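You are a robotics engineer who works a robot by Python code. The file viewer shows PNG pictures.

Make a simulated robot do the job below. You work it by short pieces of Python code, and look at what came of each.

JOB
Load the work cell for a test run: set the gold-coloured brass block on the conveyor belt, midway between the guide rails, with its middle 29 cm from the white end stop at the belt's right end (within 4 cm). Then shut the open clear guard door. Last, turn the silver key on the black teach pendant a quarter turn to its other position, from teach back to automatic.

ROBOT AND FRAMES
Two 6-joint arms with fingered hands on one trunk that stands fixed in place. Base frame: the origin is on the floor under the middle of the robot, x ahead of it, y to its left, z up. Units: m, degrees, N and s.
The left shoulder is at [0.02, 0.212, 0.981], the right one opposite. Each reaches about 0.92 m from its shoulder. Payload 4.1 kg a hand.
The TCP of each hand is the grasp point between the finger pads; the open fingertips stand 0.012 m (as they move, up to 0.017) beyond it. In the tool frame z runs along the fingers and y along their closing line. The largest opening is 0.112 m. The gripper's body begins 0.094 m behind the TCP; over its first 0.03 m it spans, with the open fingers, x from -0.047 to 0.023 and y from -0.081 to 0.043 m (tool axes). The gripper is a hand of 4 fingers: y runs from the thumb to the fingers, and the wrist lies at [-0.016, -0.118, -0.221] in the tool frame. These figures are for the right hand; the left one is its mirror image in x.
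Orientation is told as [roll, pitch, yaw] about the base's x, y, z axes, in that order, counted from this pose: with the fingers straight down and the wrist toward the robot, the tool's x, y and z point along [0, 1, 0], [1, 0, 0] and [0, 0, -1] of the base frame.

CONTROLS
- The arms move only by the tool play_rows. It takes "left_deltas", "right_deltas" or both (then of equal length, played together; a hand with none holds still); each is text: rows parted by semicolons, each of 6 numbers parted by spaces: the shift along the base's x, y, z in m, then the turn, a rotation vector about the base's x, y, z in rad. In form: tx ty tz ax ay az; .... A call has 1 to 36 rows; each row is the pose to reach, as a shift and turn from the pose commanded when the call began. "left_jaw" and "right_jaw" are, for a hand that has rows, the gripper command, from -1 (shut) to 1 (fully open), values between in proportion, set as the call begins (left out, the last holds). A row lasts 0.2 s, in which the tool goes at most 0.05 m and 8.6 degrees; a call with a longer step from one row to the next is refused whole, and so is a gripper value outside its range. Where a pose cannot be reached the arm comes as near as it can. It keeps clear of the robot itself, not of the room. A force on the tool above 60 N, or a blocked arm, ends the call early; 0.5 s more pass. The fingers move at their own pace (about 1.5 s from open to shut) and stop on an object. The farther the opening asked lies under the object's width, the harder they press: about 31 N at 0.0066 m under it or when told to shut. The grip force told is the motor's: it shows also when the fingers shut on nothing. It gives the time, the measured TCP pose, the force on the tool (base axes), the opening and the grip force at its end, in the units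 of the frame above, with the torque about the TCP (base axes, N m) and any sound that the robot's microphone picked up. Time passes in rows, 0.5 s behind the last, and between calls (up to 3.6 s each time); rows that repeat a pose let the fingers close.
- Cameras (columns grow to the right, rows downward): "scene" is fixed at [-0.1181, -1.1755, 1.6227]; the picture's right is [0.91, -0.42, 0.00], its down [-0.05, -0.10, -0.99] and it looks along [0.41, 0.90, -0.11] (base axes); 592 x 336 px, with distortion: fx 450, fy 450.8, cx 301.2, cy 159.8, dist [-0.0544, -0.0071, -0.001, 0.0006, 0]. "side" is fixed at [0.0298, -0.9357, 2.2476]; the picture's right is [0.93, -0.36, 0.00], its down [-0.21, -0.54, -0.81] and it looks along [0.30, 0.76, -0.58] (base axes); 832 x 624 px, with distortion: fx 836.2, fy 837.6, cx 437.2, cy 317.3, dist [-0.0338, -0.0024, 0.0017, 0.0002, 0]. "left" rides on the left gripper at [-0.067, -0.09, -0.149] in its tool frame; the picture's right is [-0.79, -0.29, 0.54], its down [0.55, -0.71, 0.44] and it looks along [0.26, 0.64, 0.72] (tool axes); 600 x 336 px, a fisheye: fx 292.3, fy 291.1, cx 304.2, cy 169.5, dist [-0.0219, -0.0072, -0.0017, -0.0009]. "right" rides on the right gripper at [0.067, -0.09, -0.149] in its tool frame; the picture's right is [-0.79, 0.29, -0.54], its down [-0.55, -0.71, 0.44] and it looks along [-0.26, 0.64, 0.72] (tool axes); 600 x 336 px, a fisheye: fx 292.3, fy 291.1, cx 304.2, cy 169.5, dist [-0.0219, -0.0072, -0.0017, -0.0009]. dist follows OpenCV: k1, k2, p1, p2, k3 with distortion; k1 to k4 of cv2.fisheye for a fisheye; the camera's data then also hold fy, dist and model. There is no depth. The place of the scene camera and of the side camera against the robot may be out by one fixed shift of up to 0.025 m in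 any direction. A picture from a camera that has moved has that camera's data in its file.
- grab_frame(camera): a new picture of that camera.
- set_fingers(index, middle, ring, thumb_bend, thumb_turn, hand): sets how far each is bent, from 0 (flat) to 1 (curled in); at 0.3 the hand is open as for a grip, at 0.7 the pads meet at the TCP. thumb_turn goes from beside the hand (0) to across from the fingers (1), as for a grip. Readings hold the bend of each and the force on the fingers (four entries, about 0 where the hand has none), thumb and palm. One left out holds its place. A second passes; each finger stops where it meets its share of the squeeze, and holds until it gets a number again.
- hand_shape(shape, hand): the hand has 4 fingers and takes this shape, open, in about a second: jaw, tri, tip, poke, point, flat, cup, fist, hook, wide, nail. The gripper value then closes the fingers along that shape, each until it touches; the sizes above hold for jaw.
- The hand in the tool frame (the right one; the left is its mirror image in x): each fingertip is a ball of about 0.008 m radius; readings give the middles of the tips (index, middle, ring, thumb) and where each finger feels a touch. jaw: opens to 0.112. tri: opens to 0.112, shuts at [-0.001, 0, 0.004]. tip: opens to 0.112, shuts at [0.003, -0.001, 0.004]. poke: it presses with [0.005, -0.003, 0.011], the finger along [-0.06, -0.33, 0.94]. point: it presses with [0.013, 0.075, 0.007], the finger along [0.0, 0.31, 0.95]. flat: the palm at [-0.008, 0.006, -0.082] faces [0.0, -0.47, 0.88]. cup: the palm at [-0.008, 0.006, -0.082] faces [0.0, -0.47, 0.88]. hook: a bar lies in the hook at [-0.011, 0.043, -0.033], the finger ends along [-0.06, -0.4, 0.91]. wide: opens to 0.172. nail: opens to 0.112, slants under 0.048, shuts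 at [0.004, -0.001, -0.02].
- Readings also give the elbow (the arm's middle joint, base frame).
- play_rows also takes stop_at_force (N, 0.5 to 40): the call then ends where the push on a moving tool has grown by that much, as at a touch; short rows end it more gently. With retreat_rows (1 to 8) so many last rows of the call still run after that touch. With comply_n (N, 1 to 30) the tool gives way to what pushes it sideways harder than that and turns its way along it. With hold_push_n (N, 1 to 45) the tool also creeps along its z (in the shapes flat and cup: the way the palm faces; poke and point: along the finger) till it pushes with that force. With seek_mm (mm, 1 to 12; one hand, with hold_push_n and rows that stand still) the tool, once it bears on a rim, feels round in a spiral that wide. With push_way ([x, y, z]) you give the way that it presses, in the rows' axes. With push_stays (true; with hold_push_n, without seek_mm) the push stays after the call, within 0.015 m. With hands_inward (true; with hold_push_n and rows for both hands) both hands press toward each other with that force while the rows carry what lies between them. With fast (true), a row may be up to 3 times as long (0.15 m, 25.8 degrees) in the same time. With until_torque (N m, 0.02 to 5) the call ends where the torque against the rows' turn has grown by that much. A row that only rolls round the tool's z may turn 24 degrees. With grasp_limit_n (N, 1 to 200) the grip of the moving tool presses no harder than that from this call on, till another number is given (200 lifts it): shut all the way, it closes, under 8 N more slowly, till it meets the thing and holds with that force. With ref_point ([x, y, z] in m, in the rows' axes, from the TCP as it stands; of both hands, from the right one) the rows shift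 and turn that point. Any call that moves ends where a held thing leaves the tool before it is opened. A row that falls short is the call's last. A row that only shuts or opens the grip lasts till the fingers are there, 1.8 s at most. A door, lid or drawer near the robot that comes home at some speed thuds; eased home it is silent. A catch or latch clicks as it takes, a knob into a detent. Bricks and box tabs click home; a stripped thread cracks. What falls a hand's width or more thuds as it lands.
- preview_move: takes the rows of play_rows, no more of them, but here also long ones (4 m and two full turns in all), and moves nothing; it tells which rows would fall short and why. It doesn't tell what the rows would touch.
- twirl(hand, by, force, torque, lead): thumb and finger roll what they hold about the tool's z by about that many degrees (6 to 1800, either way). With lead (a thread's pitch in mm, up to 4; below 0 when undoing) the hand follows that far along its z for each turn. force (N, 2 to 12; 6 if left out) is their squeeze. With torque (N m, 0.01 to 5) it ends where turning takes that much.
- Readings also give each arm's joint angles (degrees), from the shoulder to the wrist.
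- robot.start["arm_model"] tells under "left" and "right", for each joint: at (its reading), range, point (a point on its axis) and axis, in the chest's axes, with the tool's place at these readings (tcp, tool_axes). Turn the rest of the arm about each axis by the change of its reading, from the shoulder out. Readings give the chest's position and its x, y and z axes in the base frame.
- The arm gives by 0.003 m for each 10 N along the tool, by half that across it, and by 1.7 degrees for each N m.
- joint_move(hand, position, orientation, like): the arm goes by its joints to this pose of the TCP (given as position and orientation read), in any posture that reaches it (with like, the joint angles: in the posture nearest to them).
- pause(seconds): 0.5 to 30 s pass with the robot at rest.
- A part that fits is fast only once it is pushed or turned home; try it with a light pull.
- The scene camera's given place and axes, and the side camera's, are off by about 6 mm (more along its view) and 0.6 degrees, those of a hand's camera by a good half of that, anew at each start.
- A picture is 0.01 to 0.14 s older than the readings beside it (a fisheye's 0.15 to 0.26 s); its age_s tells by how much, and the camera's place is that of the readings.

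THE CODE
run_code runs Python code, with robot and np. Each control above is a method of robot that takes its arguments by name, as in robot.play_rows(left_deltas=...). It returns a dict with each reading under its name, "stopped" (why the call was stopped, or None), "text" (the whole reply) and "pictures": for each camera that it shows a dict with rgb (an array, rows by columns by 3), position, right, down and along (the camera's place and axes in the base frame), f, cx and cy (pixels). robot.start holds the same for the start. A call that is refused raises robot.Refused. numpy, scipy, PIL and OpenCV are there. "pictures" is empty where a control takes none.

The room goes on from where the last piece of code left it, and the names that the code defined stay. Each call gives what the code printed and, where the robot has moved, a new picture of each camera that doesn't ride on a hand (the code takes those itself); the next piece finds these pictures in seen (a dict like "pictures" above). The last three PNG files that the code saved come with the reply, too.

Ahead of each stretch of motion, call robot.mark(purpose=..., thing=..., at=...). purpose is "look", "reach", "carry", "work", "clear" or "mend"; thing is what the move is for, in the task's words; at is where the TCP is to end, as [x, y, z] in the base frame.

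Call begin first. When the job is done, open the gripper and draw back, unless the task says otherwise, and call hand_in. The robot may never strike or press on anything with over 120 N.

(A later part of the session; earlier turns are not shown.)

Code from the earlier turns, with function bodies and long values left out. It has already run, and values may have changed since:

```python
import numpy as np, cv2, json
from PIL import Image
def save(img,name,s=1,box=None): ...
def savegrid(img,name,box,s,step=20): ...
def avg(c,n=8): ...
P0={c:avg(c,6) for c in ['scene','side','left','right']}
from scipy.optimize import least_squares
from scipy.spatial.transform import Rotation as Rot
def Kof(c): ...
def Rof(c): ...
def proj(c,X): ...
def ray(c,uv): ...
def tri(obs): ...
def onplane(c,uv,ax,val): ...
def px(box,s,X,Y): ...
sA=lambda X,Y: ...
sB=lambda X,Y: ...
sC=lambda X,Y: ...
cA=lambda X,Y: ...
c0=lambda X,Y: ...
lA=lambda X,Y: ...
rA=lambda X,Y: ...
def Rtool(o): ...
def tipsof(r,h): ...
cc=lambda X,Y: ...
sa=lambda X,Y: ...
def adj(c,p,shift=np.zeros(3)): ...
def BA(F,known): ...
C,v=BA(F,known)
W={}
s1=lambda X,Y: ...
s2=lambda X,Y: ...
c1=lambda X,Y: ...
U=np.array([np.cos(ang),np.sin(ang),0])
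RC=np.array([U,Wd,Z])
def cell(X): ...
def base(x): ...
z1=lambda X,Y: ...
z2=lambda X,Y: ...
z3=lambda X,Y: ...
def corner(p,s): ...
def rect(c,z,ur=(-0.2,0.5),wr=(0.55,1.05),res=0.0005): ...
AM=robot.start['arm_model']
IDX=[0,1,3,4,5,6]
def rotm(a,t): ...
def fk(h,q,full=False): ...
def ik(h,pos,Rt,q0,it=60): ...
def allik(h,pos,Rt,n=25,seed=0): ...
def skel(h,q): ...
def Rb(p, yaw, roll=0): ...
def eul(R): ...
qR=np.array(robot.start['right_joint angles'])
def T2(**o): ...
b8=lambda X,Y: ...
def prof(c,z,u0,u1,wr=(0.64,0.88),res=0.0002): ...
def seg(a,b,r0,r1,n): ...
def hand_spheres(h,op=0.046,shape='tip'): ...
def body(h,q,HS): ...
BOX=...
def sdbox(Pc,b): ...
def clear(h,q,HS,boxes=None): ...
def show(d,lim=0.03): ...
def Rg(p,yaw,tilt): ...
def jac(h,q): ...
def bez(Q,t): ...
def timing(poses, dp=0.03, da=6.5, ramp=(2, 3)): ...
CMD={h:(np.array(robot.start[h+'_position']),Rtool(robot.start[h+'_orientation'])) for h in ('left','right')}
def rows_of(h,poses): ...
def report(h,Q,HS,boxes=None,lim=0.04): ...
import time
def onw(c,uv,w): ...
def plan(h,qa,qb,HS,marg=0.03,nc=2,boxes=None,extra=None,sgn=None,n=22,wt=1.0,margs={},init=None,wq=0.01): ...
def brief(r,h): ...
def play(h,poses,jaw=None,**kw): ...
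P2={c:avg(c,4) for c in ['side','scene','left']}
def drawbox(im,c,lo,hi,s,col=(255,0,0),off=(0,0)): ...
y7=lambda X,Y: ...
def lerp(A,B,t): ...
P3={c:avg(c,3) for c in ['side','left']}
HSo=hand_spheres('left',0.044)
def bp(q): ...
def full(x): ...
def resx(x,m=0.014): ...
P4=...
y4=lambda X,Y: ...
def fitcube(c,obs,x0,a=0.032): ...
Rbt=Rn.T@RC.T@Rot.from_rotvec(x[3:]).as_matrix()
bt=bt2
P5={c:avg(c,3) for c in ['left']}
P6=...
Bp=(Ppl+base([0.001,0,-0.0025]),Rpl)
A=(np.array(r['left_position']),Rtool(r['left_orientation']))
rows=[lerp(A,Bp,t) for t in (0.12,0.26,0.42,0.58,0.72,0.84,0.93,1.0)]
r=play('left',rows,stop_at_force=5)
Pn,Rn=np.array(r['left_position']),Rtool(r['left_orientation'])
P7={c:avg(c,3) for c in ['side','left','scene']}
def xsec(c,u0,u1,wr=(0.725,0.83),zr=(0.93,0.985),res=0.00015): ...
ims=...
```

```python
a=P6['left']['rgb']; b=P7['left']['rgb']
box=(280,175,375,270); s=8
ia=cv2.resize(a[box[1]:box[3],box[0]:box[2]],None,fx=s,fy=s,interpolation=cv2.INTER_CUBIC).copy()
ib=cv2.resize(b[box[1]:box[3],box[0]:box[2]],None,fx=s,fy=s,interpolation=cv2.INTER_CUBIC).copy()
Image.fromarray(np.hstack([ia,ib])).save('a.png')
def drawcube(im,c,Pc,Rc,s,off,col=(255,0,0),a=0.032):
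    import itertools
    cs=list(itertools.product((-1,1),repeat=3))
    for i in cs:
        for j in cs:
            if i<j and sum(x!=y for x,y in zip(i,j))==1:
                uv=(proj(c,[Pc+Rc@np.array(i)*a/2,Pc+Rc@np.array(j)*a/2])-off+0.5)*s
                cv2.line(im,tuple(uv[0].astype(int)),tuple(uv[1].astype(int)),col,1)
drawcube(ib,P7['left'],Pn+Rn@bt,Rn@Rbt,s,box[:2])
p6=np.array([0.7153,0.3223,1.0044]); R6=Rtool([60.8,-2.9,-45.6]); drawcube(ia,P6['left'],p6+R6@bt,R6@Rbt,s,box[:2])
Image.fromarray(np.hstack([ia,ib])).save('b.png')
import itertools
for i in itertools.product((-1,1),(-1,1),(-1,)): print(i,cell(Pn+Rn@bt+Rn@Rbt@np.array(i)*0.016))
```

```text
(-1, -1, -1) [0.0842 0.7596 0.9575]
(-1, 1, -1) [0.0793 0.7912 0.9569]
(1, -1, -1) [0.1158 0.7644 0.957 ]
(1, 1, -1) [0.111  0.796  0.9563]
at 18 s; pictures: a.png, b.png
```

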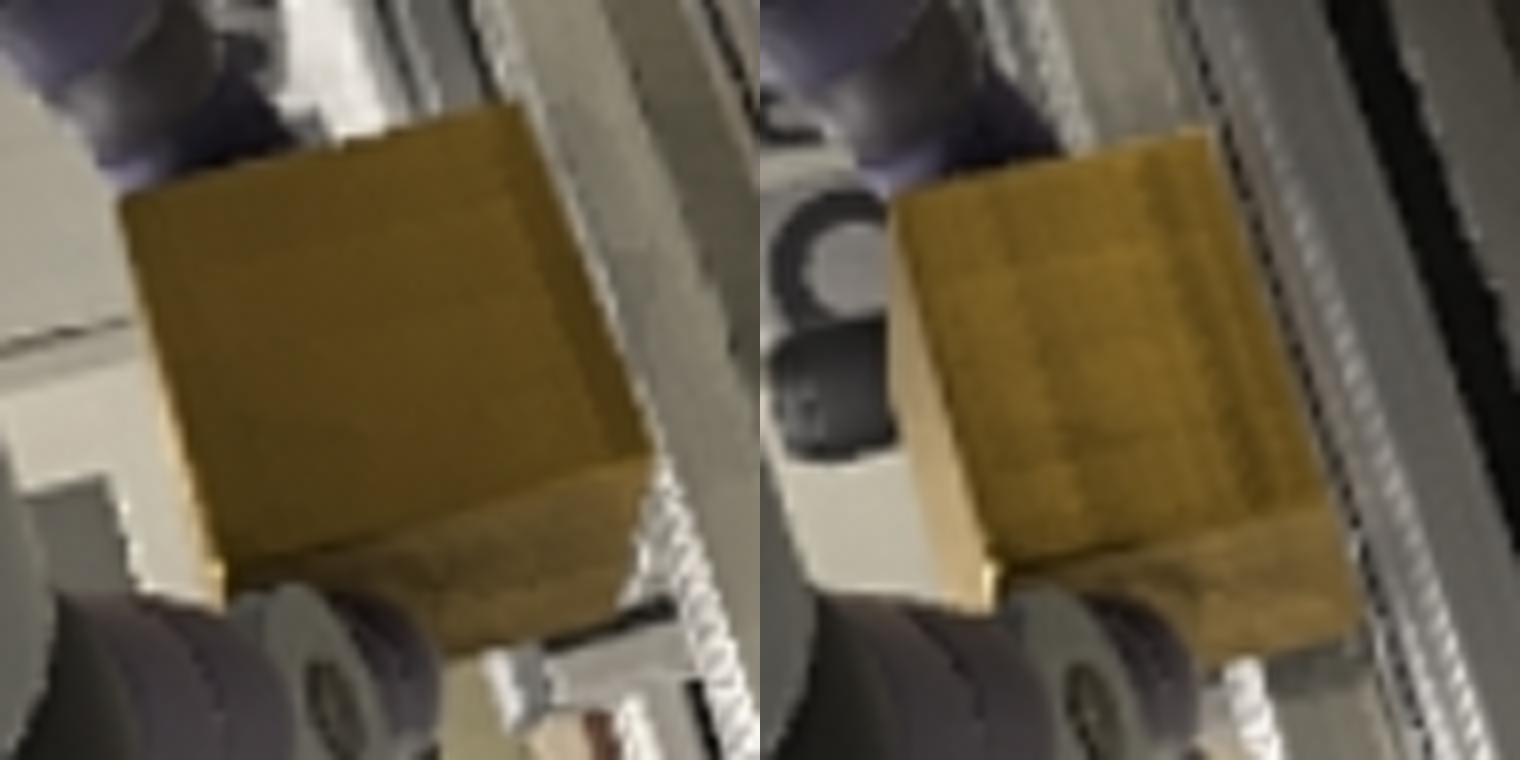

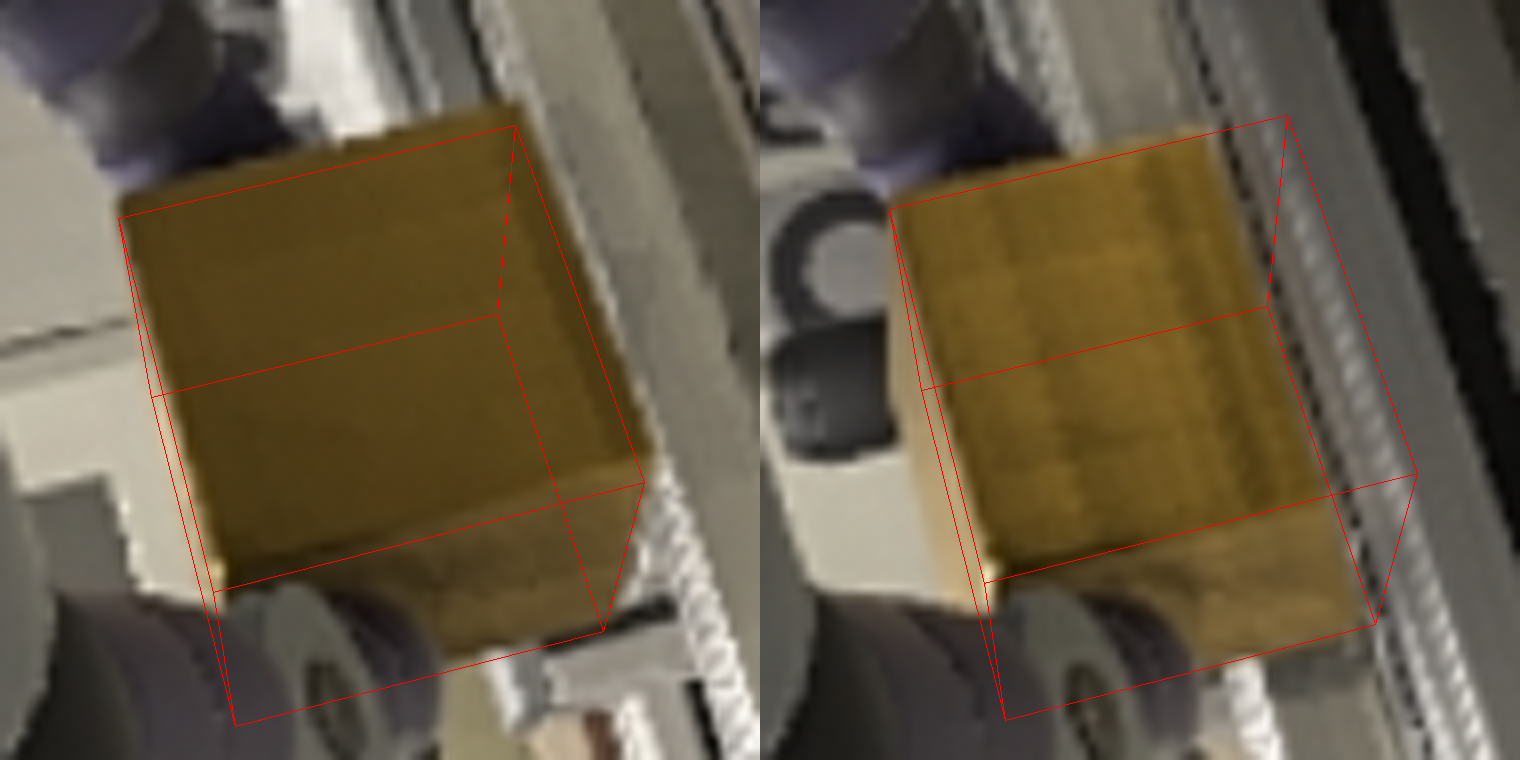

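```python
qn=np.array(r['left_joint angles'])
# block pose in hand after the pivot (about the pinch line)
pin=np.array([-0.0035,-0.0015,0.004]); Rp=rotm([0,1,0],np.radians(4)*np.sign((Rn[:,1]@U)))
bt3=pin+Rp@(bt-pin); Rbt3=Rp@Rbt
print('now',np.degrees(Rot.from_matrix(RC@Rn@Rbt3).as_rotvec()).round(1),cell(Pn+Rn@bt3))
for p,yw,tl_,u in ((33,13,-3,0.098),(33,11,-3,0.102),(33,10,-3,0.104),(32.5,11,-3,0.102),(32.5,10,-3,0.104),(32.5,9,-2,0.105)):
    R=Rg(p,yw,tl_); 
    for z in (0.974,0.958):
        Pp=base([u,0.775,z])-R@bt3; q,e=ik('left',Pp,R,qn); print(p,yw,tl_,u,np.degrees(Rot.from_matrix(RC@R@Rbt3).as_rotvec()).round(1),end=' '); report('left',[q],HSo,lim=0.025)
```

```text
now [2.7 1.5 8.9] [0.0977 0.7787 0.9728]
33 13 -3 0.098 [0.3 0.9 8.7] [   0.   33.   82.   71.   -9. -155.] [0.099 0.775 0.987] det 0.00018 {'Ldoor': 2, 'post1': 18, 'rail1': 17, 'rail2': 19, 'knob': 20}
33 13 -3 0.098 [0.3 0.9 8.7] [  -1.   35.   85.   55.  -12. -138.] [0.099 0.775 0.971] det 0.00022 {'Ldoor': 15, 'post1': 18, 'rail1': 2, 'rail2': 15, 'belt': 13, 'knob': 4, 'rod': 22}
33 11 -3 0.102 [0.3 0.9 6.7] [   1.   33.   81.   73.   -7. -158.] [0.103 0.775 0.987] det 0.00012 {'Ldoor': -3, 'post1': 16, 'rail1': 17, 'rail2': 20, 'knob': 20}
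33 11 -3 0.102 [0.3 0.9 6.7] [  -1.   35.   85.   51.  -11. -135.] [0.103 0.775 0.971] det 0.00018 {'Ldoor': 13, 'post1': 16, 'rail1': 3, 'rail2': 16, 'belt': 13, 'knob': 4, 'rod': 23}
33 10 -3 0.104 [0.3 0.9 5.7] [   1.   33.   81.   75.   -5. -161.] [0.105 0.775 0.987] det 0.00009 {'Ldoor': -7, 'post1': 14, 'rail1': 18, 'rail2': 20, 'knob': 20}
33 10 -3 0.104 [0.3 0.9 5.7] [  -1.   35.   85.   49.  -10. -133.] [0.105 0.775 0.971] det 0.00016 {'Ldoor': 11, 'post1': 14, 'rail1': 3, 'rail2': 16, 'belt': 13, 'knob': 4, 'rod': 24}
32.5 11 -3 0.102 [0.8 1.  6.8] [   0.   33.   82.   65.   -8. -151.] [0.103 0.775 0.987] det 0.00014 {'Ldoor': 5, 'post1': 15, 'rail1': 17, 'rail2': 20, 'knob': 19}
32.5 11 -3 0.102 [0.8 1.  6.8] [  -1.   35.   86.   47.  -12. -132.] [0.103 0.775 0.971] det 0.00021 {'Ldoor': 13, 'post1': 15, 'rail1': 3, 'rail2': 16, 'belt': 13, 'knob': 3, 'rod': 23}
32.5 10 -3 0.104 [0.8 1.  5.8] [   0.   33.   82.   65.   -7. -151.] [0.105 0.775 0.987] det 0.00011 {'Ldoor': 3, 'post1': 14, 'rail1': 17, 'rail2': 20, 'knob': 19}
32.5 10 -3 0.104 [0.8 1.  5.8] [  -1.   35.   86.   45.  -11. -129.] [0.105 0.775 0.971] det 0.00019 {'Ldoor': 11, 'post1': 14, 'rail1': 3, 'rail2': 16, 'belt': 13, 'knob': 3, 'rod': 24}
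32.5 9 -2 0.105 [0.7 2.  4.8] [   3.   34.   80.   84.   -4. -172.] [0.106 0.775 0.987] det 0.00008 {'Ldoor': -15, 'post1': 13, 'rail1': 17, 'rail2': 20, 'knob': 19}
32.5 9 -2 0.105 [0.7 2.  4.8] [  -1.   35.   84.   51.   -9. -137.] [0.106 0.775 0.971] det 0.00014 {'Ldoor': 12, 'post1': 13, 'rail1': 3, 'rail2': 17, 'belt': 13, 'knob': 3, 'rod': 24}
at 18 s; pictures: none, as the robot has not moved
```

```python
CMD['left']=(Pn,Rn)
def bpose(u,w,z,p,yw=13,tl_=-3):
    R=Rg(p,yw,tl_); return (base([u,w,z])-R@bt3,R)
rows=[bpose(0.0985,0.7770,0.9740,30.5),bpose(0.099,0.7748,0.9735,30.6),bpose(0.099,0.7742,0.971,30.9),bpose(0.099,0.7742,0.967,31.4),bpose(0.099,0.7742,0.963,31.9),bpose(0.099,0.7742,0.960,32.3),bpose(0.099,0.7742,0.9575,32.6),bpose(0.099,0.7742,0.9555,32.8)]
robot.mark(purpose='carry',thing='brass block',at=rows[-1][0].round(3).tolist())
r=play('left',rows,stop_at_force=4)
Pn,Rn=np.array(r['left_position']),Rtool(r['left_orientation']); print('block centre',cell(Pn+Rn@bt3))
P8={c:avg(c,3) for c in ['side','left','scene']}
save(P8['left']['rgb'],'a.png',2)
save(P8['left']['rgb'],'b.png',8,(280,175,375,270))
```

```text
t 20.5 stopped stopped in row 8 (left hand): the force on the tool changed by as much as was asked; the commanded pose now lies on the row's line, as far along as the tool got
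left cell [0.1005 0.7731 0.9733] pos [0.7123, 0.317, 0.9733] ori [57.1, -3.3, -45.5] F [-0.4, -0.6, -1.7] T [0.01, -0.03, -0.03] open 0.0262 grip 20.0
q [-1.3, 34.4, 0.0, 85.0, 54.3, -12.8, -137.2] ff [18.3, 0.1, 0.0, 0.0, 18.5, 0.0] tips [[-0.008, 0.0187, 0.0047], [0.0104, -0.0198, -0.0554], [0.0284, -0.024, -0.0627], [0.0005, -0.024, 0.0025]]
left_touch [[-0.0069, 0.0141, 0.0045], None, None, [-0.0004, -0.0186, 0.0032]]
left joints allow a turn about the tool's z of [0.0, 0.0]
stopped in row 8 (left hand) the force on the tool changed by as much as was asked; the commanded pose now lies on the row's line, as far along as the tool got
block centre [0.0999 0.773  0.9604]
at 21 s; pictures: scene, side, a.png, b.png
```

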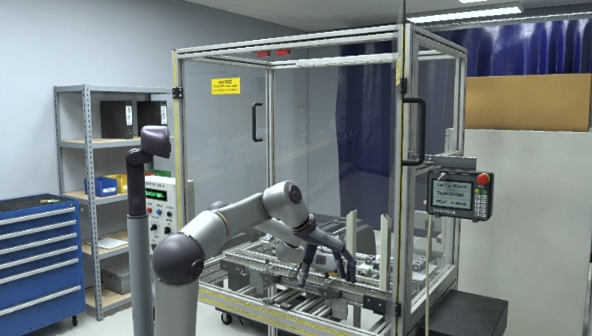

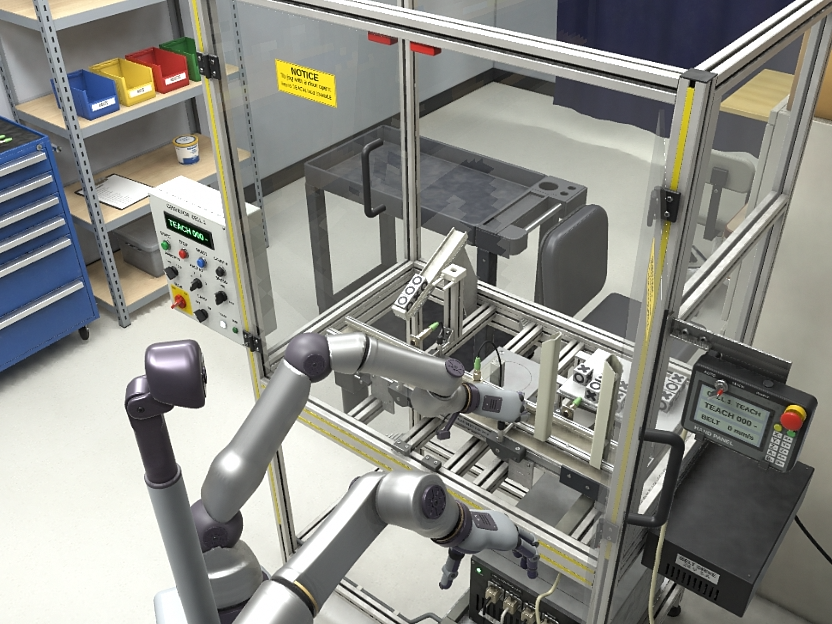

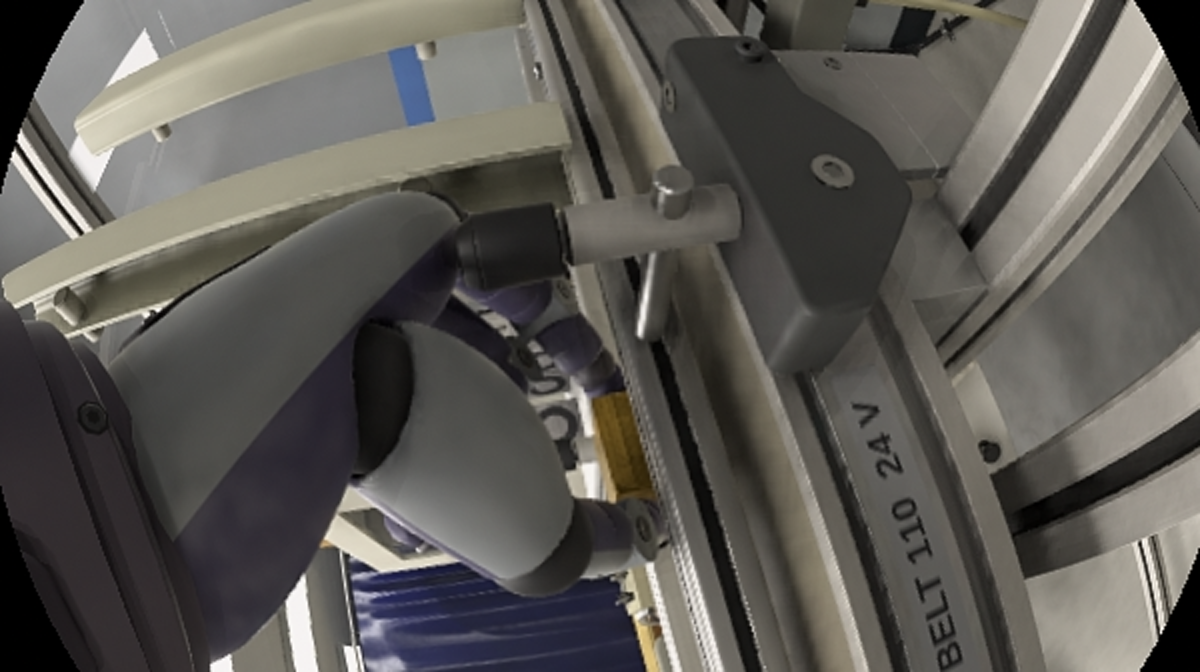

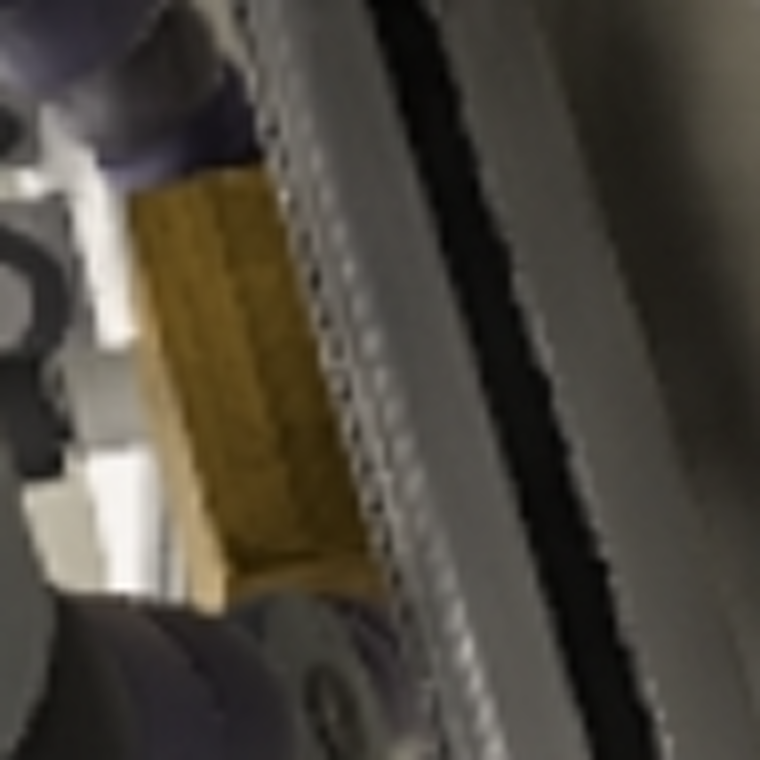

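```python
def vline(obs):
    # vertical line through (x,y) from bearings
    A=[];b=[]
    for c,uv in obs:
        d=ray(c,uv)[:2]; d/=np.linalg.norm(d); n=np.array([-d[1],d[0]]); A.append(n); b.append(n@c['position'][:2])
    A=np.array(A);b=np.array(b); x=np.linalg.lstsq(A,b,rcond=None)[0]; return x,A@x-b
r2=lambda X,Y:px((0,0),2,X,Y)
E,rs=vline([(C['right'],r2(660,637)),(C['right'],r2(925,601)),(C['side'],sB(233,60)),(C['side'],sB(20,1190)),(C['scene'],c1(978,20)),(C['scene'],c1(968,740))])
print('edge',E,cell([*E,0]),rs)
print('edge top',cell(onplane(C['side'],sB(233,50),0,E[0])))
savegrid(P0['side']['rgb'],'a.png',(635,170,695,240),14,10)
savegrid(P0['right']['rgb'],'b.png',(205,40,270,105),14,10)
savegrid(P0['left']['rgb'],'c.png',(415,0,470,55),16,10)
```

```text
edge [ 0.4349 -0.4619] [0.6208 0.1305 0.    ] [-0.0007  0.0006 -0.0002  0.0012 -0.0018  0.0008]
edge top [0.6201 0.131  1.8196]
at 21 s; pictures: a.png, b.png, c.png
```

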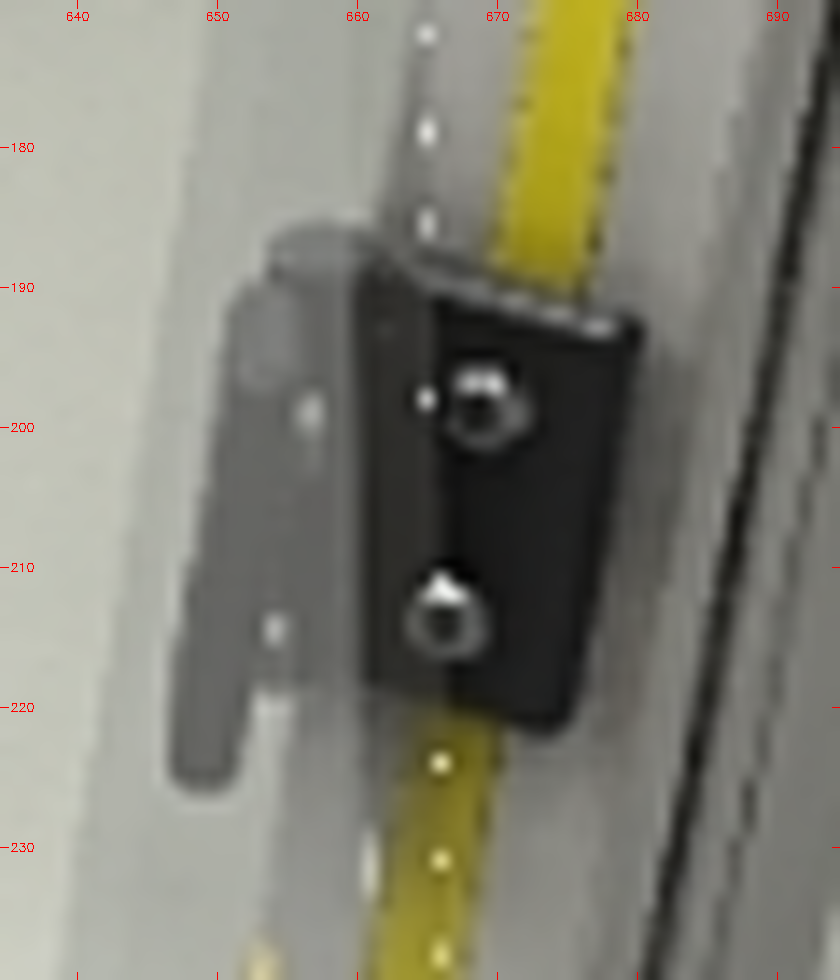

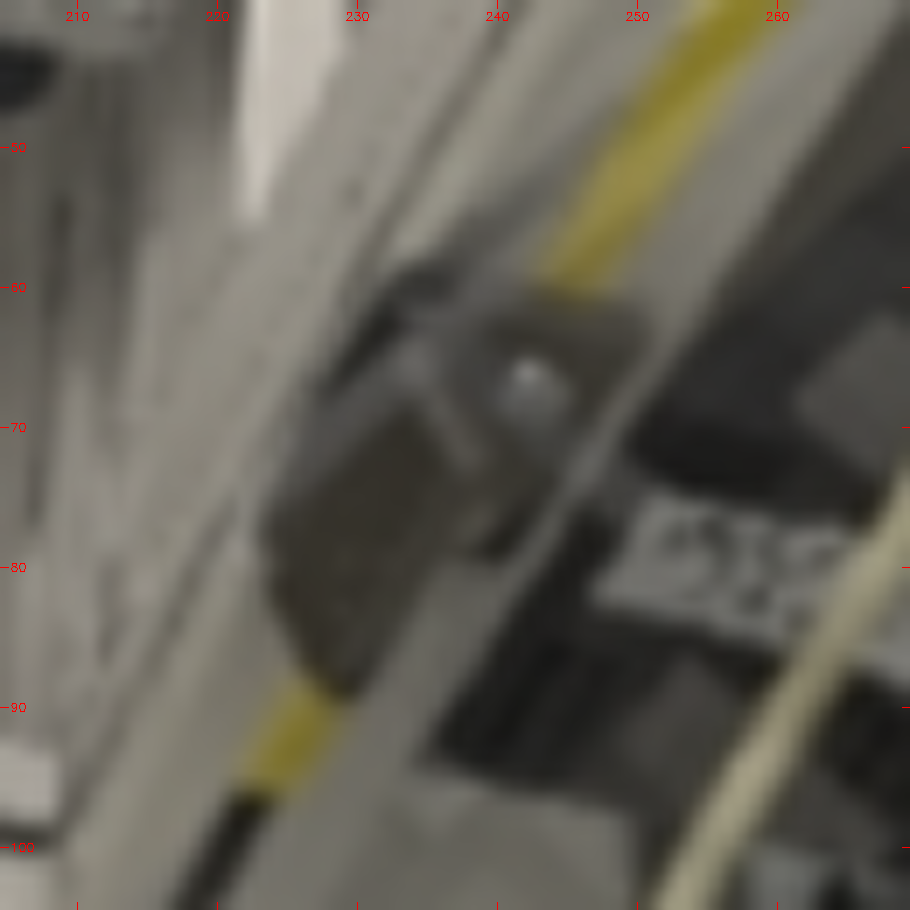

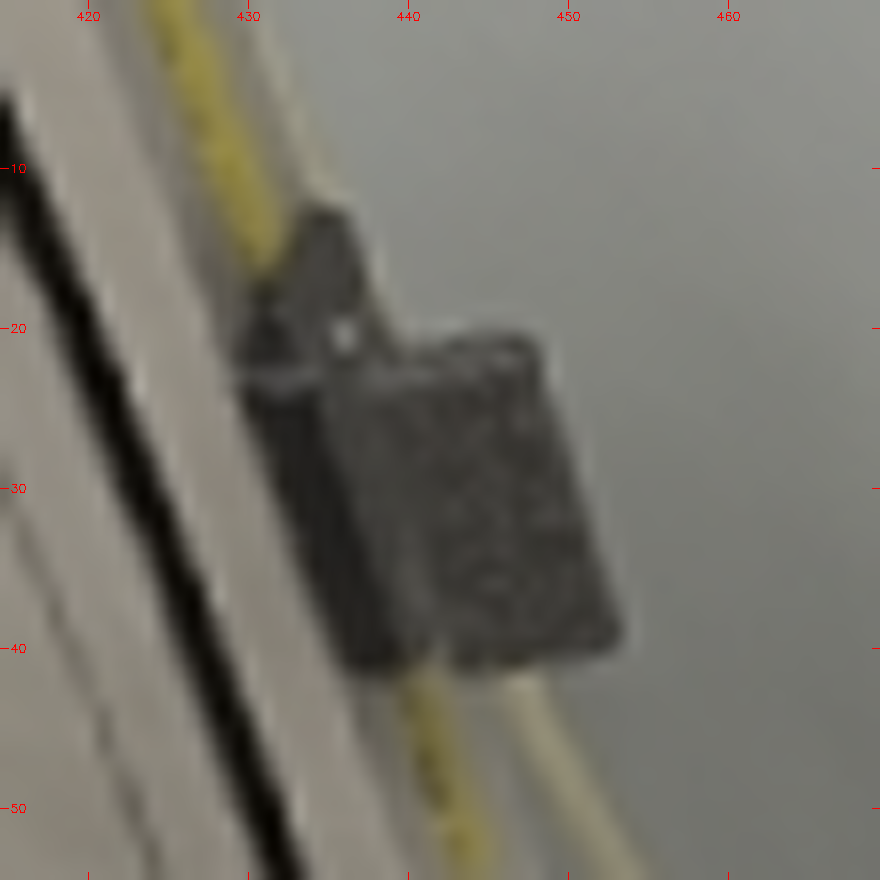

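```python
Hh,rs=vline([(C['side'],px((635,170),14,320,245)),(C['right'],px((205,40),14,415,285)),(C['left'],px((415,0),16,275,380))]); print('hinge',Hh,cell([*Hh,0]),rs)
Hc=np.array([0.434,0.564]); Ec=cell([*E,0])[:2]
OFF=0.007
v=Ec-Hc; L=np.hypot(np.linalg.norm(v),0); th0=np.degrees(np.arctan2(-v[1],-v[0])); 
th0=(th0%360)+np.degrees((OFF+0.003)/L); print('L',L,'theta0',th0)
def dframe(Pc,th):
    t=np.radians(th); d=np.array([-np.cos(t),-np.sin(t)]); n=np.array([np.sin(t),-np.cos(t)])
    x=Pc[:,:2]-Hc; return np.stack([x@d,x@n+OFF,Pc[:,2]],1)   # r, distance outside the outer face, z
print(dframe(np.array([[*Ec,1.2],cell(W['h_top']),cell(W['Rh_out_top'])]),th0))
DB={'panel':([0,-0.007,0.875],[0.478,0,1.83]),'handle':([0.42,0,1.485],[0.455,0.05,1.645])}
def trunk(B):
    P=B[:,:3]
    d1=sdbox(P,([-0.13,-0.13,0],[0.1,0.13,1.02]))
    d2=np.hypot(np.hypot(P[:,0]+0.02,P[:,1]),np.maximum(0,P[:,2]-1.5))-0.05
    d3=np.linalg.norm(P-[0.02,0,1.53],axis=1)-0.1
    return (np.minimum(np.minimum(d1,d2),d3)-B[:,3])[3:].min()
HSR=hand_spheres('right',0.112,'jaw')
nA=21
tipidx=np.array([i for i,s in enumerate(HSR) if s[1]>0.05 and s[2]>-0.03])
rest=np.array([i for i in range(nA+len(HSR)) if i-nA not in tipidx])
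TIPS=np.array([[0.0127,0.064,0.004],[-0.0104,0.064,0.004],[-0.0335,0.064,0.0]])
def door_terms(q,th):
    B,S=body('right',q,HSR); Pc=cell(B[:,:3]); D=dframe(Pc,th)
    dd=np.minimum(sdbox(D,DB['panel']),sdbox(D,DB['handle']))-B[:,3]
    T=dframe(cell(TIPS@S['R'].T+S['tcp']),th); k=np.exp(-(T[:,1]-T[:,1].min())/0.002); k/=k.sum()
    env=min((sdbox(Pc,BOX[b])-B[:,3])[rest].min() for b in ('Ldoor','Lhandle','sill','Rpost'))
    return dict(gap=T[:,1].min()-0.0085,tips=T,r=T[1,0],z=T[1,2],rest=dd[rest].min(),dist=dd[nA+tipidx].min(),trunk=trunk(B),env=env,S=S)
sgR=np.sign(np.linalg.det(jac('right',qR))); print(sgR)
rgR=np.array(AM['right']['range'])
def knot_res(q,th,r0=0.435):
    t=door_terms(q,th)
    return np.r_[t['gap']*500,(t['r']-r0)*60,200*max(0,0.02-t['rest']),300*max(0,-0.002-t['dist']),100*max(0,0.05-t['trunk']),200*max(0,0.02-t['env']),
        max(0,0.0003-sgR*np.linalg.det(jac('right',q)))*1e4,0.15*(np.maximum(0,q-rgR[:,1]+12)+np.maximum(0,rgR[:,0]+12-q))[IDX],100*max(0,0.97-t['z']),100*max(0,t['z']-1.42)],t
rs_=np.random.RandomState(1)
for th in (th0,60,0):
    print('theta',th)
    for k in range(5):
        x0=qR[IDX]+(rs_.randn(6)*35 if k else 0)
        s=least_squares(lambda x:np.r_[knot_res(full(x),th)[0],0.01*(x-qR[IDX])],x0,x_scale=10,max_nfev=60)
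        q=full(s.x); t=door_terms(q,th); print(round(s.cost,2),s.x.round(0),t['S']['tcp'].round(3),eul(t['S']['R']).round(0),'z',t['S']['R'][:,2].round(2),{k:round(t[k],3) for k in ('gap','r','z','rest','trunk')})
```

```text
hinge [ 0.7072 -0.0686] [0.427  0.5679 0.    ] [-0.0001  0.0002 -0.0001]
L 0.4720081706064485 theta0 114.52792116043108
[[ 0.4719 -0.003   1.2   ]
 [ 0.4241  0.0004  1.6295]
 [ 0.4209  0.0377  1.6262]]
1.0
theta 114.52792116043108
1.29 [  7.  -5.  82. -10.  61.  83.] [ 0.451 -0.42   1.23 ] [ 49.  32. -67.] z [ 0.56  0.62 -0.55] {'gap': np.float64(0.0), 'r': np.float64(0.457), 'z': np.float64(1.186), 'rest': np.float64(0.017), 'trunk': np.float64(0.148)}
24.51 [-17. -11.  96. -55.  64.  44.] [ 0.41  -0.408  1.262] [ -2. -14. -25.] z [ 0.2  -0.14 -0.97] {'gap': np.float64(-0.002), 'r': np.float64(0.441), 'z': np.float64(1.273), 'rest': np.float64(-0.013), 'trunk': np.float64(0.149)}
13.67 [-27. -14.  97. -84.  63.  57.] [ 0.415 -0.411  1.386] [-10. -39. -25.] z [ 0.5  -0.41 -0.76] {'gap': np.float64(-0.006), 'r': np.float64(0.443), 'z': np.float64(1.425), 'rest': np.float64(0.004), 'trunk': np.float64(0.152)}
19.16 [-13.  -9.  96. -49.  67.  44.] [ 0.404 -0.413  1.221] [ -2.  -5. -29.] z [ 0.06 -0.07 -1.  ] {'gap': np.float64(-0.002), 'r': np.float64(0.453), 'z': np.float64(1.223), 'rest': np.float64(-0.009), 'trunk': np.float64(0.148)}
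18.82 [-17.  -9.  96. -55.  65.  44.] [ 0.414 -0.41   1.248] [ -5. -12. -25.] z [ 0.14 -0.16 -0.98] {'gap': np.float64(0.004), 'r': np.float64(0.442), 'z': np.float64(1.258), 'rest': np.float64(-0.009), 'trunk': np.float64(0.149)}
theta 60
0.09 [-59. -27. 105. -12.  68.  47.] [ 0.21  -0.122  1.267] [35. -3. 19.] z [-0.15  0.55 -0.82] {'gap': np.float64(0.0), 'r': np.float64(0.435), 'z': np.float64(1.261), 'rest': np.float64(0.02), 'trunk': np.float64(0.116)}
1.37 [-99. -34. 120. -72.  68. -55.] [ 0.25  -0.162  1.418] [-105.   25.   86.] z [0.97 0.04 0.24] {'gap': np.float64(0.0), 'r': np.float64(0.452), 'z': np.float64(1.402), 'rest': np.float64(0.018), 'trunk': np.float64(0.102)}
0.09 [-59. -27. 105. -12.  68.  47.] [ 0.21  -0.122  1.267] [35. -3. 19.] z [-0.15  0.55 -0.82] {'gap': np.float64(0.0), 'r': np.float64(0.435), 'z': np.float64(1.261), 'rest': np.float64(0.02), 'trunk': np.float64(0.116)}
1.72 [-110.  -34.  135.  -71.   85.  -33.] [ 0.237 -0.161  1.32 ] [-96.  26.  80.] z [ 0.99 -0.13  0.09] {'gap': np.float64(0.0), 'r': np.float64(0.458), 'z': np.float64(1.302), 'rest': np.float64(0.018), 'trunk': np.float64(0.124)}
7.94 [-69.  54. 114. -32. 107.  42.] [ 0.231 -0.059  1.008] [-103.   38.  -27.] z [-0.32 -0.93  0.18] {'gap': np.float64(-0.004), 'r': np.float64(0.426), 'z': np.float64(0.977), 'rest': np.float64(0.012), 'trunk': np.float64(0.032)}
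theta 0
0.2 [-62.  30.  84. -53.  28.  37.] [0.433 0.25  1.237] [-13. -26.  55.] z [ 0.43  0.22 -0.88] {'gap': np.float64(0.0), 'r': np.float64(0.435), 'z': np.float64(1.264), 'rest': np.float64(0.02), 'trunk': np.float64(0.09)}
0.2 [-62.  30.  84. -53.  28.  37.] [0.433 0.25  1.237] [-13. -26.  55.] z [ 0.43  0.22 -0.88] {'gap': np.float64(0.0), 'r': np.float64(0.435), 'z': np.float64(1.264), 'rest': np.float64(0.02), 'trunk': np.float64(0.09)}
0.2 [-62.  30.  84. -53.  28.  37.] [0.433 0.25  1.237] [-13. -26.  55.] z [ 0.43  0.22 -0.88] {'gap': np.float64(0.0), 'r': np.float64(0.435), 'z': np.float64(1.264), 'rest': np.float64(0.02), 'trunk': np.float64(0.09)}
0.2 [-62.  30.  84. -53.  28.  37.] [0.433 0.25  1.237] [-13. -26.  55.] z [ 0.43  0.22 -0.88] {'gap': np.float64(0.0), 'r': np.float64(0.435), 'z': np.float64(1.264), 'rest': np.float64(0.02), 'trunk': np.float64(0.09)}
468.86 [ -30. -205.  266. -158.  -35.  -15.] [0.482 0.189 0.976] [-155.   39.   62.] z [0.65 0.31 0.7 ] {'gap': np.float64(0.004), 'r': np.float64(0.379), 'z': np.float64(0.942), 'rest': np.float64(0.029), 'trunk': np.float64(-0.06)}
at 21 s; pictures: none, as the robot has not moved
```

```python
Hc=np.array([0.428,0.567]); OFF=0.005
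v=Ec-Hc; L=np.linalg.norm(v); th0=np.degrees(np.arctan2(-v[1],-v[0]))%360+np.degrees((OFF+0.003)/L); print(L,th0)
DB={'panel':([0,-0.007,0.875],[0.481,0,1.83]),'handle':([0.41,0,1.485],[0.455,0.05,1.645])}
N=12; ths=np.linspace(th0,0,N)
g=np.array([[7,-5,82,-10,61,83],[-59,-27,105,-12,68,47],[-62,30,84,-53,28,37]],float)
X0=np.array([[np.interp(-t,[-th0,-60,0],g[:,j]) for j in range(6)] for t in ths])
from scipy.sparse import lil_matrix
def res_all(x):
    X=x.reshape(N,6); out=[]; T=[]
    for i in range(N):
        a,t=knot_res(full(X[i]),ths[i],0.44); out.append(a); T.append([t['r'],t['z']])
    T=np.array(T)
    for i in range(N-1): out.append(np.r_[0.03*(X[i+1]-X[i]),80*(T[i+1]-T[i])])
    for i in range(N-2): out.append(0.12*(X[i+2]-2*X[i+1]+X[i]))
    out.append(0.005*(X[0]-qR[IDX]))
    return np.concatenate(out)
m=len(knot_res(full(X0[0]),th0)[0]); Sp=lil_matrix((N*m+(N-1)*8+(N-2)*6+6,N*6),dtype=int); k=0
for i in range(N): Sp[k:k+m,6*i:6*i+6]=1; k+=m
for i in range(N-1): Sp[k:k+8,6*i:6*i+12]=1; k+=8
for i in range(N-2): Sp[k:k+6,6*i:6*i+18]=1; k+=6
Sp[k:k+6,:6]=1
t0=time.time(); s=least_squares(res_all,X0.ravel(),jac_sparsity=Sp,x_scale=10,max_nfev=80); print(s.cost,time.time()-t0)
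XD=s.x.reshape(N,6)
def showdoor(X,ths):
    for x,th in zip(X,ths):
        t=door_terms(full(x),th); print(round(th),x.round(0),t['S']['tcp'].round(3),eul(t['S']['R']).round(0),{k:round(float(t[k]),3) for k in ('gap','r','z','rest','dist','trunk','env')},'tipgaps',(t['tips'][:,1]-0.0085).round(3),'det %.5f'%np.linalg.det(jac('right',full(x))))
showdoor(XD,ths)
```

```text
0.4771574242643012 114.79374240112618
5.031246410934783 13.573853731155396
115 [10.  0. 54.  5. 79. 65.] [ 0.437 -0.416  1.322] [ 58.  29. -49.] {'gap': 0.0, 'r': 0.454, 'z': 1.281, 'rest': 0.017, 'dist': -0.0, 'trunk': 0.148, 'env': 0.405} tipgaps [0.025 0.013 0.   ] det 0.00047
104 [  2. -10.  66.   2.  83.  64.] [ 0.367 -0.361  1.322] [ 53.  28. -42.] {'gap': 0.0, 'r': 0.447, 'z': 1.282, 'rest': 0.019, 'dist': -0.001, 'trunk': 0.147, 'env': 0.435} tipgaps [0.016 0.007 0.   ] det 0.00042
94 [-11. -18.  76.   0.  84.  63.] [ 0.303 -0.3    1.32 ] [ 53.  26. -30.] {'gap': 0.0, 'r': 0.443, 'z': 1.283, 'rest': 0.021, 'dist': -0.002, 'trunk': 0.147, 'env': 0.43} tipgaps [0.001 0.    0.001] det 0.00034
83 [-24. -24.  84.  -0.  83.  61.] [ 0.258 -0.246  1.316] [ 53.  21. -16.] {'gap': -0.0, 'r': 0.441, 'z': 1.283, 'rest': 0.026, 'dist': -0.0, 'trunk': 0.152, 'env': 0.425} tipgaps [-0.     0.006  0.016] det 0.00028
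73 [-38. -28.  92.  -0.  78.  59.] [ 0.226 -0.19   1.31 ] [53. 14. -2.] {'gap': -0.0, 'r': 0.439, 'z': 1.284, 'rest': 0.029, 'dist': -0.0, 'trunk': 0.16, 'env': 0.419} tipgaps [-0.     0.012  0.027] det 0.00027
63 [-51. -27.  99.  -1.  69.  57.] [ 0.209 -0.127  1.305] [52.  7. 10.] {'gap': -0.0, 'r': 0.439, 'z': 1.286, 'rest': 0.028, 'dist': -0.0, 'trunk': 0.142, 'env': 0.416} tipgaps [-0.     0.014  0.032] det 0.00031
52 [-60. -23. 104.  -3.  58.  55.] [ 0.207 -0.055  1.299] [49.  0. 19.] {'gap': -0.0, 'r': 0.439, 'z': 1.288, 'rest': 0.025, 'dist': -0.0, 'trunk': 0.092, 'env': 0.405} tipgaps [-0.     0.014  0.03 ] det 0.00039
42 [-65. -15. 107.  -7.  46.  52.] [0.222 0.021 1.292] [45. -7. 24.] {'gap': 0.0, 'r': 0.439, 'z': 1.29, 'rest': 0.021, 'dist': -0.0, 'trunk': 0.055, 'env': 0.339} tipgaps [0.    0.011 0.024] det 0.00045
31 [-67.  -5. 106. -14.  34.  50.] [0.253 0.096 1.285] [ 40. -14.  28.] {'gap': 0.0, 'r': 0.439, 'z': 1.292, 'rest': 0.018, 'dist': 0.0, 'trunk': 0.049, 'env': 0.259} tipgaps [0.    0.007 0.016] det 0.00046
21 [-66.   6. 102. -22.  25.  48.] [0.299 0.165 1.278] [ 32. -21.  33.] {'gap': 0.001, 'r': 0.439, 'z': 1.293, 'rest': 0.016, 'dist': 0.0, 'trunk': 0.065, 'env': 0.178} tipgaps [0.001 0.003 0.007] det 0.00042
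10 [-63.  18.  94. -31.  20.  45.] [0.358 0.224 1.27 ] [ 22. -28.  38.] {'gap': 0.0, 'r': 0.44, 'z': 1.293, 'rest': 0.019, 'dist': -0.002, 'trunk': 0.08, 'env': 0.099} tipgaps [0.004 0.001 0.   ] det 0.00035
0 [-60.  28.  85. -40.  16.  43.] [0.423 0.268 1.263] [ 12. -33.  44.] {'gap': 0.0, 'r': 0.44, 'z': 1.293, 'rest': 0.02, 'dist': -0.002, 'trunk': 0.095, 'env': 0.03} tipgaps [0.013 0.006 0.   ] det 0.00028
at 21 s; pictures: none, as the robot has not moved
```

```python
def knot_res(q,th,r0=0.435):
    t=door_terms(q,th); T=t['tips']; k=np.exp(-(T[:,1]-T[:,1].min())/0.004); k/=k.sum(); rc=k@T[:,0]; t['rc']=rc
    return np.r_[t['gap']*500,(t['r']-r0)*60+300*max(0,rc-0.447),200*max(0,0.016-t['rest']),300*max(0,-0.002-t['dist']),100*max(0,0.05-t['trunk']),200*max(0,0.02-t['env']),
        max(0,0.0003-sgR*np.linalg.det(jac('right',q)))*1e4,0.15*(np.maximum(0,q-rgR[:,1]+12)+np.maximum(0,rgR[:,0]+12-q))[IDX],100*max(0,0.97-t['z']),100*max(0,t['z']-1.42)],t
s=least_squares(res_all,XD.ravel(),jac_sparsity=Sp,x_scale=10,max_nfev=80); print(s.cost); XD=s.x.reshape(N,6); showdoor(XD,ths)
print([round(knot_res(full(x),th)[1]['rc'],3) for x,th in zip(XD,ths)])
RB=np.vstack([body('right',full(x),HSR)[0] for x in XD])
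Hb=base([*Hc,0])
def park_info(q):
    B,S=body('left',q,HSo); sw=(np.hypot(B[:,0]-Hb[0],B[:,1]-Hb[1])-B[:,3]).min()-0.485
    ra=(np.linalg.norm(B[:,None,:3]-RB[None,:,:3],axis=2)-B[:,None,3]-RB[None,:,3]).min()
    print(q[IDX],'tcp',S['tcp'].round(3),cell(S['tcp']).round(3),'sweep %.3f rightarm %.3f trunk %.3f det %.5f'%(sw,ra,trunk(B),np.linalg.det(jac('left',q))),show(clear('left',q,HSo),0.12))
for x in ([25,5,125,40,-20,-125],[30,0,125,30,-25,-120],[35,5,130,40,-25,-125],[20,-5,130,30,-25,-120],[30,10,135,30,-20,-120]): park_info(full(np.array(x,float)))
```

```text
4.40555977869077
115 [18.  4. 49. 19. 86. 45.] [ 0.43  -0.407  1.307] [ 58.  24. -34.] {'gap': 0.001, 'r': 0.436, 'z': 1.272, 'rest': 0.01, 'dist': -0.001, 'trunk': 0.15, 'env': 0.42} tipgaps [0.015 0.008 0.001] det 0.00048
104 [ 9. -7. 62. 12. 87. 50.] [ 0.364 -0.358  1.311] [ 54.  26. -32.] {'gap': 0.0, 'r': 0.437, 'z': 1.273, 'rest': 0.015, 'dist': -0.002, 'trunk': 0.147, 'env': 0.422} tipgaps [0.009 0.004 0.   ] det 0.00045
94 [ -3. -16.  74.   8.  87.  53.] [ 0.306 -0.301  1.31 ] [ 53.  26. -25.] {'gap': 0.0, 'r': 0.437, 'z': 1.273, 'rest': 0.021, 'dist': -0.001, 'trunk': 0.146, 'env': 0.423} tipgaps [0.    0.    0.002] det 0.00038
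83 [-18. -23.  84.   6.  84.  55.] [ 0.261 -0.246  1.307] [ 53.  22. -14.] {'gap': -0.0, 'r': 0.438, 'z': 1.273, 'rest': 0.027, 'dist': -0.0, 'trunk': 0.148, 'env': 0.421} tipgaps [-0.     0.006  0.015] det 0.00031
73 [-32. -27.  92.   5.  79.  56.] [ 0.229 -0.189  1.303] [55. 18. -2.] {'gap': -0.0, 'r': 0.438, 'z': 1.273, 'rest': 0.03, 'dist': -0.0, 'trunk': 0.156, 'env': 0.416} tipgaps [-0.     0.011  0.026] det 0.00029
63 [-46. -26.  98.   4.  71.  56.] [ 0.211 -0.125  1.298] [54. 12. 10.] {'gap': 0.0, 'r': 0.438, 'z': 1.273, 'rest': 0.029, 'dist': -0.0, 'trunk': 0.152, 'env': 0.411} tipgaps [0.    0.014 0.031] det 0.00034
52 [-56. -21. 102.   2.  61.  55.] [ 0.209 -0.054  1.292] [52.  7. 18.] {'gap': 0.0, 'r': 0.438, 'z': 1.274, 'rest': 0.025, 'dist': -0.0, 'trunk': 0.102, 'env': 0.404} tipgaps [0.    0.014 0.03 ] det 0.00043
42 [-62. -13. 104.  -1.  50.  53.] [0.223 0.021 1.286] [48.  1. 23.] {'gap': 0.0, 'r': 0.438, 'z': 1.275, 'rest': 0.02, 'dist': -0.0, 'trunk': 0.067, 'env': 0.336} tipgaps [0.    0.012 0.026] det 0.00051
31 [-64.  -3. 102.  -6.  40.  50.] [0.254 0.095 1.279] [44. -6. 26.] {'gap': 0.0, 'r': 0.435, 'z': 1.276, 'rest': 0.016, 'dist': -0.0, 'trunk': 0.049, 'env': 0.257} tipgaps [0.    0.009 0.019] det 0.00054
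21 [-64.   7.  98. -13.  30.  47.] [0.298 0.165 1.27 ] [ 38. -14.  29.] {'gap': 0.0, 'r': 0.437, 'z': 1.277, 'rest': 0.014, 'dist': -0.0, 'trunk': 0.066, 'env': 0.176} tipgaps [0.    0.004 0.01 ] det 0.00051
10 [-62.  18.  92. -20.  22.  43.] [0.356 0.226 1.261] [ 31. -22.  33.] {'gap': 0.0, 'r': 0.438, 'z': 1.277, 'rest': 0.015, 'dist': -0.002, 'trunk': 0.082, 'env': 0.097} tipgaps [0.002 0.    0.   ] det 0.00042
0 [-59.  28.  84. -27.  16.  40.] [0.419 0.271 1.252] [ 23. -30.  37.] {'gap': 0.0, 'r': 0.439, 'z': 1.277, 'rest': 0.017, 'dist': -0.002, 'trunk': 0.094, 'env': 0.031} tipgaps [0.012 0.005 0.   ] det 0.00029
[np.float64(0.449), np.float64(0.448), np.float64(0.435), np.float64(0.427), np.float64(0.43), np.float64(0.436), np.float64(0.442), np.float64(0.447), np.float64(0.448), np.float64(0.448), np.float64(0.436), np.float64(0.423)]
[  25.    5.  125.   40.  -20. -125.] tcp [0.402 0.548 0.934] [-0.258  0.628  0.934] sweep 0.101 rightarm 0.149 trunk 0.152 det 0.00024 {'Ldoor': -28, 'rail1': 78, 'belt': 17, 'sill': 35}
[  30.    0.  125.   30.  -25. -120.] tcp [0.375 0.613 0.992] [-0.328  0.639  0.992] sweep 0.136 rightarm 0.174 trunk 0.151 det 0.00029 {'Ldoor': -27, 'rail1': 64, 'belt': 31, 'sill': 94}
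[  35.    5.  130.   40.  -25. -125.] tcp [0.312 0.596 0.896] [-0.346  0.577  0.896] sweep 0.148 rightarm 0.203 trunk 0.154 det 0.00027 {'Ldoor': -16, 'rail1': 116, 'belt': 55, 'sill': -16}
[  20.   -5.  130.   30.  -25. -120.] tcp [0.404 0.54  1.021] [-0.25   0.626  1.021] sweep 0.101 rightarm 0.131 trunk 0.148 det 0.00025 {'Ldoor': -23, 'rail1': 90, 'belt': 65, 'sill': 117}
[  30.   10.  135.   30.  -20. -120.] tcp [0.337 0.523 0.842] [-0.27   0.56   0.842] sweep 0.112 rightarm 0.184 trunk 0.154 det 0.00020 {'Ldoor': -13, 'belt': 78, 'sill': -18}
at 21 s; pictures: none, as the robot has not moved
```

```python
qn=np.array(r['left_joint angles']); rgL=np.array(AM['left']['range'])
BOX['lowframe']=([-0.56,0.56,0],[0.47,0.62,0.89]); BOX['Lpost']=([-0.58,0.55,0],[-0.52,0.62,1.87]); BOX['panel']=([-0.85,0.48,0.9],[-0.54,0.75,1.42])
def park_res(x):
    q=full(x); B,S=body('left',q,HSo); sw=(np.hypot(B[:,0]-Hb[0],B[:,1]-Hb[1])-B[:,3]).min()-0.485
    ra=(np.linalg.norm(B[:,None,:3]-RB[None,::2,:3],axis=2)-B[:,None,3]-RB[None,::2,3]).min()
    wmax=(cell(B[:,:3])[:,1]+B[:,3]).max()
    return np.r_[200*max(0,0.05-sw),200*max(0,0.08-ra),200*max(0,wmax-0.5),200*max(0,0.06-trunk(B)),max(0,0.0002-np.linalg.det(jac('left',q)))*2e4,0.3*(np.maximum(0,q-rgL[:,1]+10)+np.maximum(0,rgL[:,0]+10-q))[IDX],0.02*(x-qn[IDX]),10*(S['tcp'][2]-1.0)]
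for x0 in ([50,-10,135,40,-25,-125],[70,0,125,40,-25,-125],[20,-10,135,90,-60,-140],[30,30,130,40,-25,-125],[20,-20,135,150,-50,-140]):
    s=least_squares(park_res,np.array(x0,float),x_scale=10,max_nfev=60); print(round(s.cost,2),end=' '); park_info(full(s.x.round(0))); print('    z axis',fk('left',full(s.x))[1][:,2].round(2))
```

```text
1.46 [  66.    0.  114.   64.  -40. -136.] tcp [0.027 0.757 0.999] [-0.632  0.418  0.999] sweep 0.203 rightarm 0.224 trunk 0.155 det 0.00051 {'Ldoor': 73, 'panel': -17, 'Lpost': 53}
    z axis [-0.73  0.58 -0.37]
1.45 [  71.    6.  106.   63.  -38. -136.] tcp [0.005 0.801 0.991] [-0.681  0.421  0.991] sweep 0.203 rightarm 0.233 trunk 0.163 det 0.00058 {'Ldoor': 85, 'panel': -24, 'Lpost': 55}
    z axis [-0.78  0.54 -0.32]
1.59 [  22.  -14.  137.   82.  -52. -140.] tcp [0.195 0.539 0.982] [-0.359  0.448  0.982] sweep 0.142 rightarm 0.158 trunk 0.141 det 0.00031 {'Ldoor': 66, 'sill': 116, 'lowframe': 107}
    z axis [-0.39  0.72 -0.57]
1.57 [   1.  -17.  137.   96.  -38. -136.] tcp [0.306 0.383 0.985] [-0.168  0.46   0.985] sweep 0.046 rightarm 0.100 trunk 0.143 det 0.00022 {'Ldoor': 65, 'sill': 117, 'lowframe': 109}
    z axis [ 0.03  0.53 -0.85]
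1.58 [   1.  -16.  137.   96.  -40. -137.] tcp [0.301 0.389 0.981] [-0.175  0.459  0.981] sweep 0.050 rightarm 0.097 trunk 0.143 det 0.00024 {'Ldoor': 65, 'sill': 113, 'lowframe': 105}
    z axis [ 0.01  0.55 -0.83]
at 21 s; pictures: none, as the robot has not moved
```

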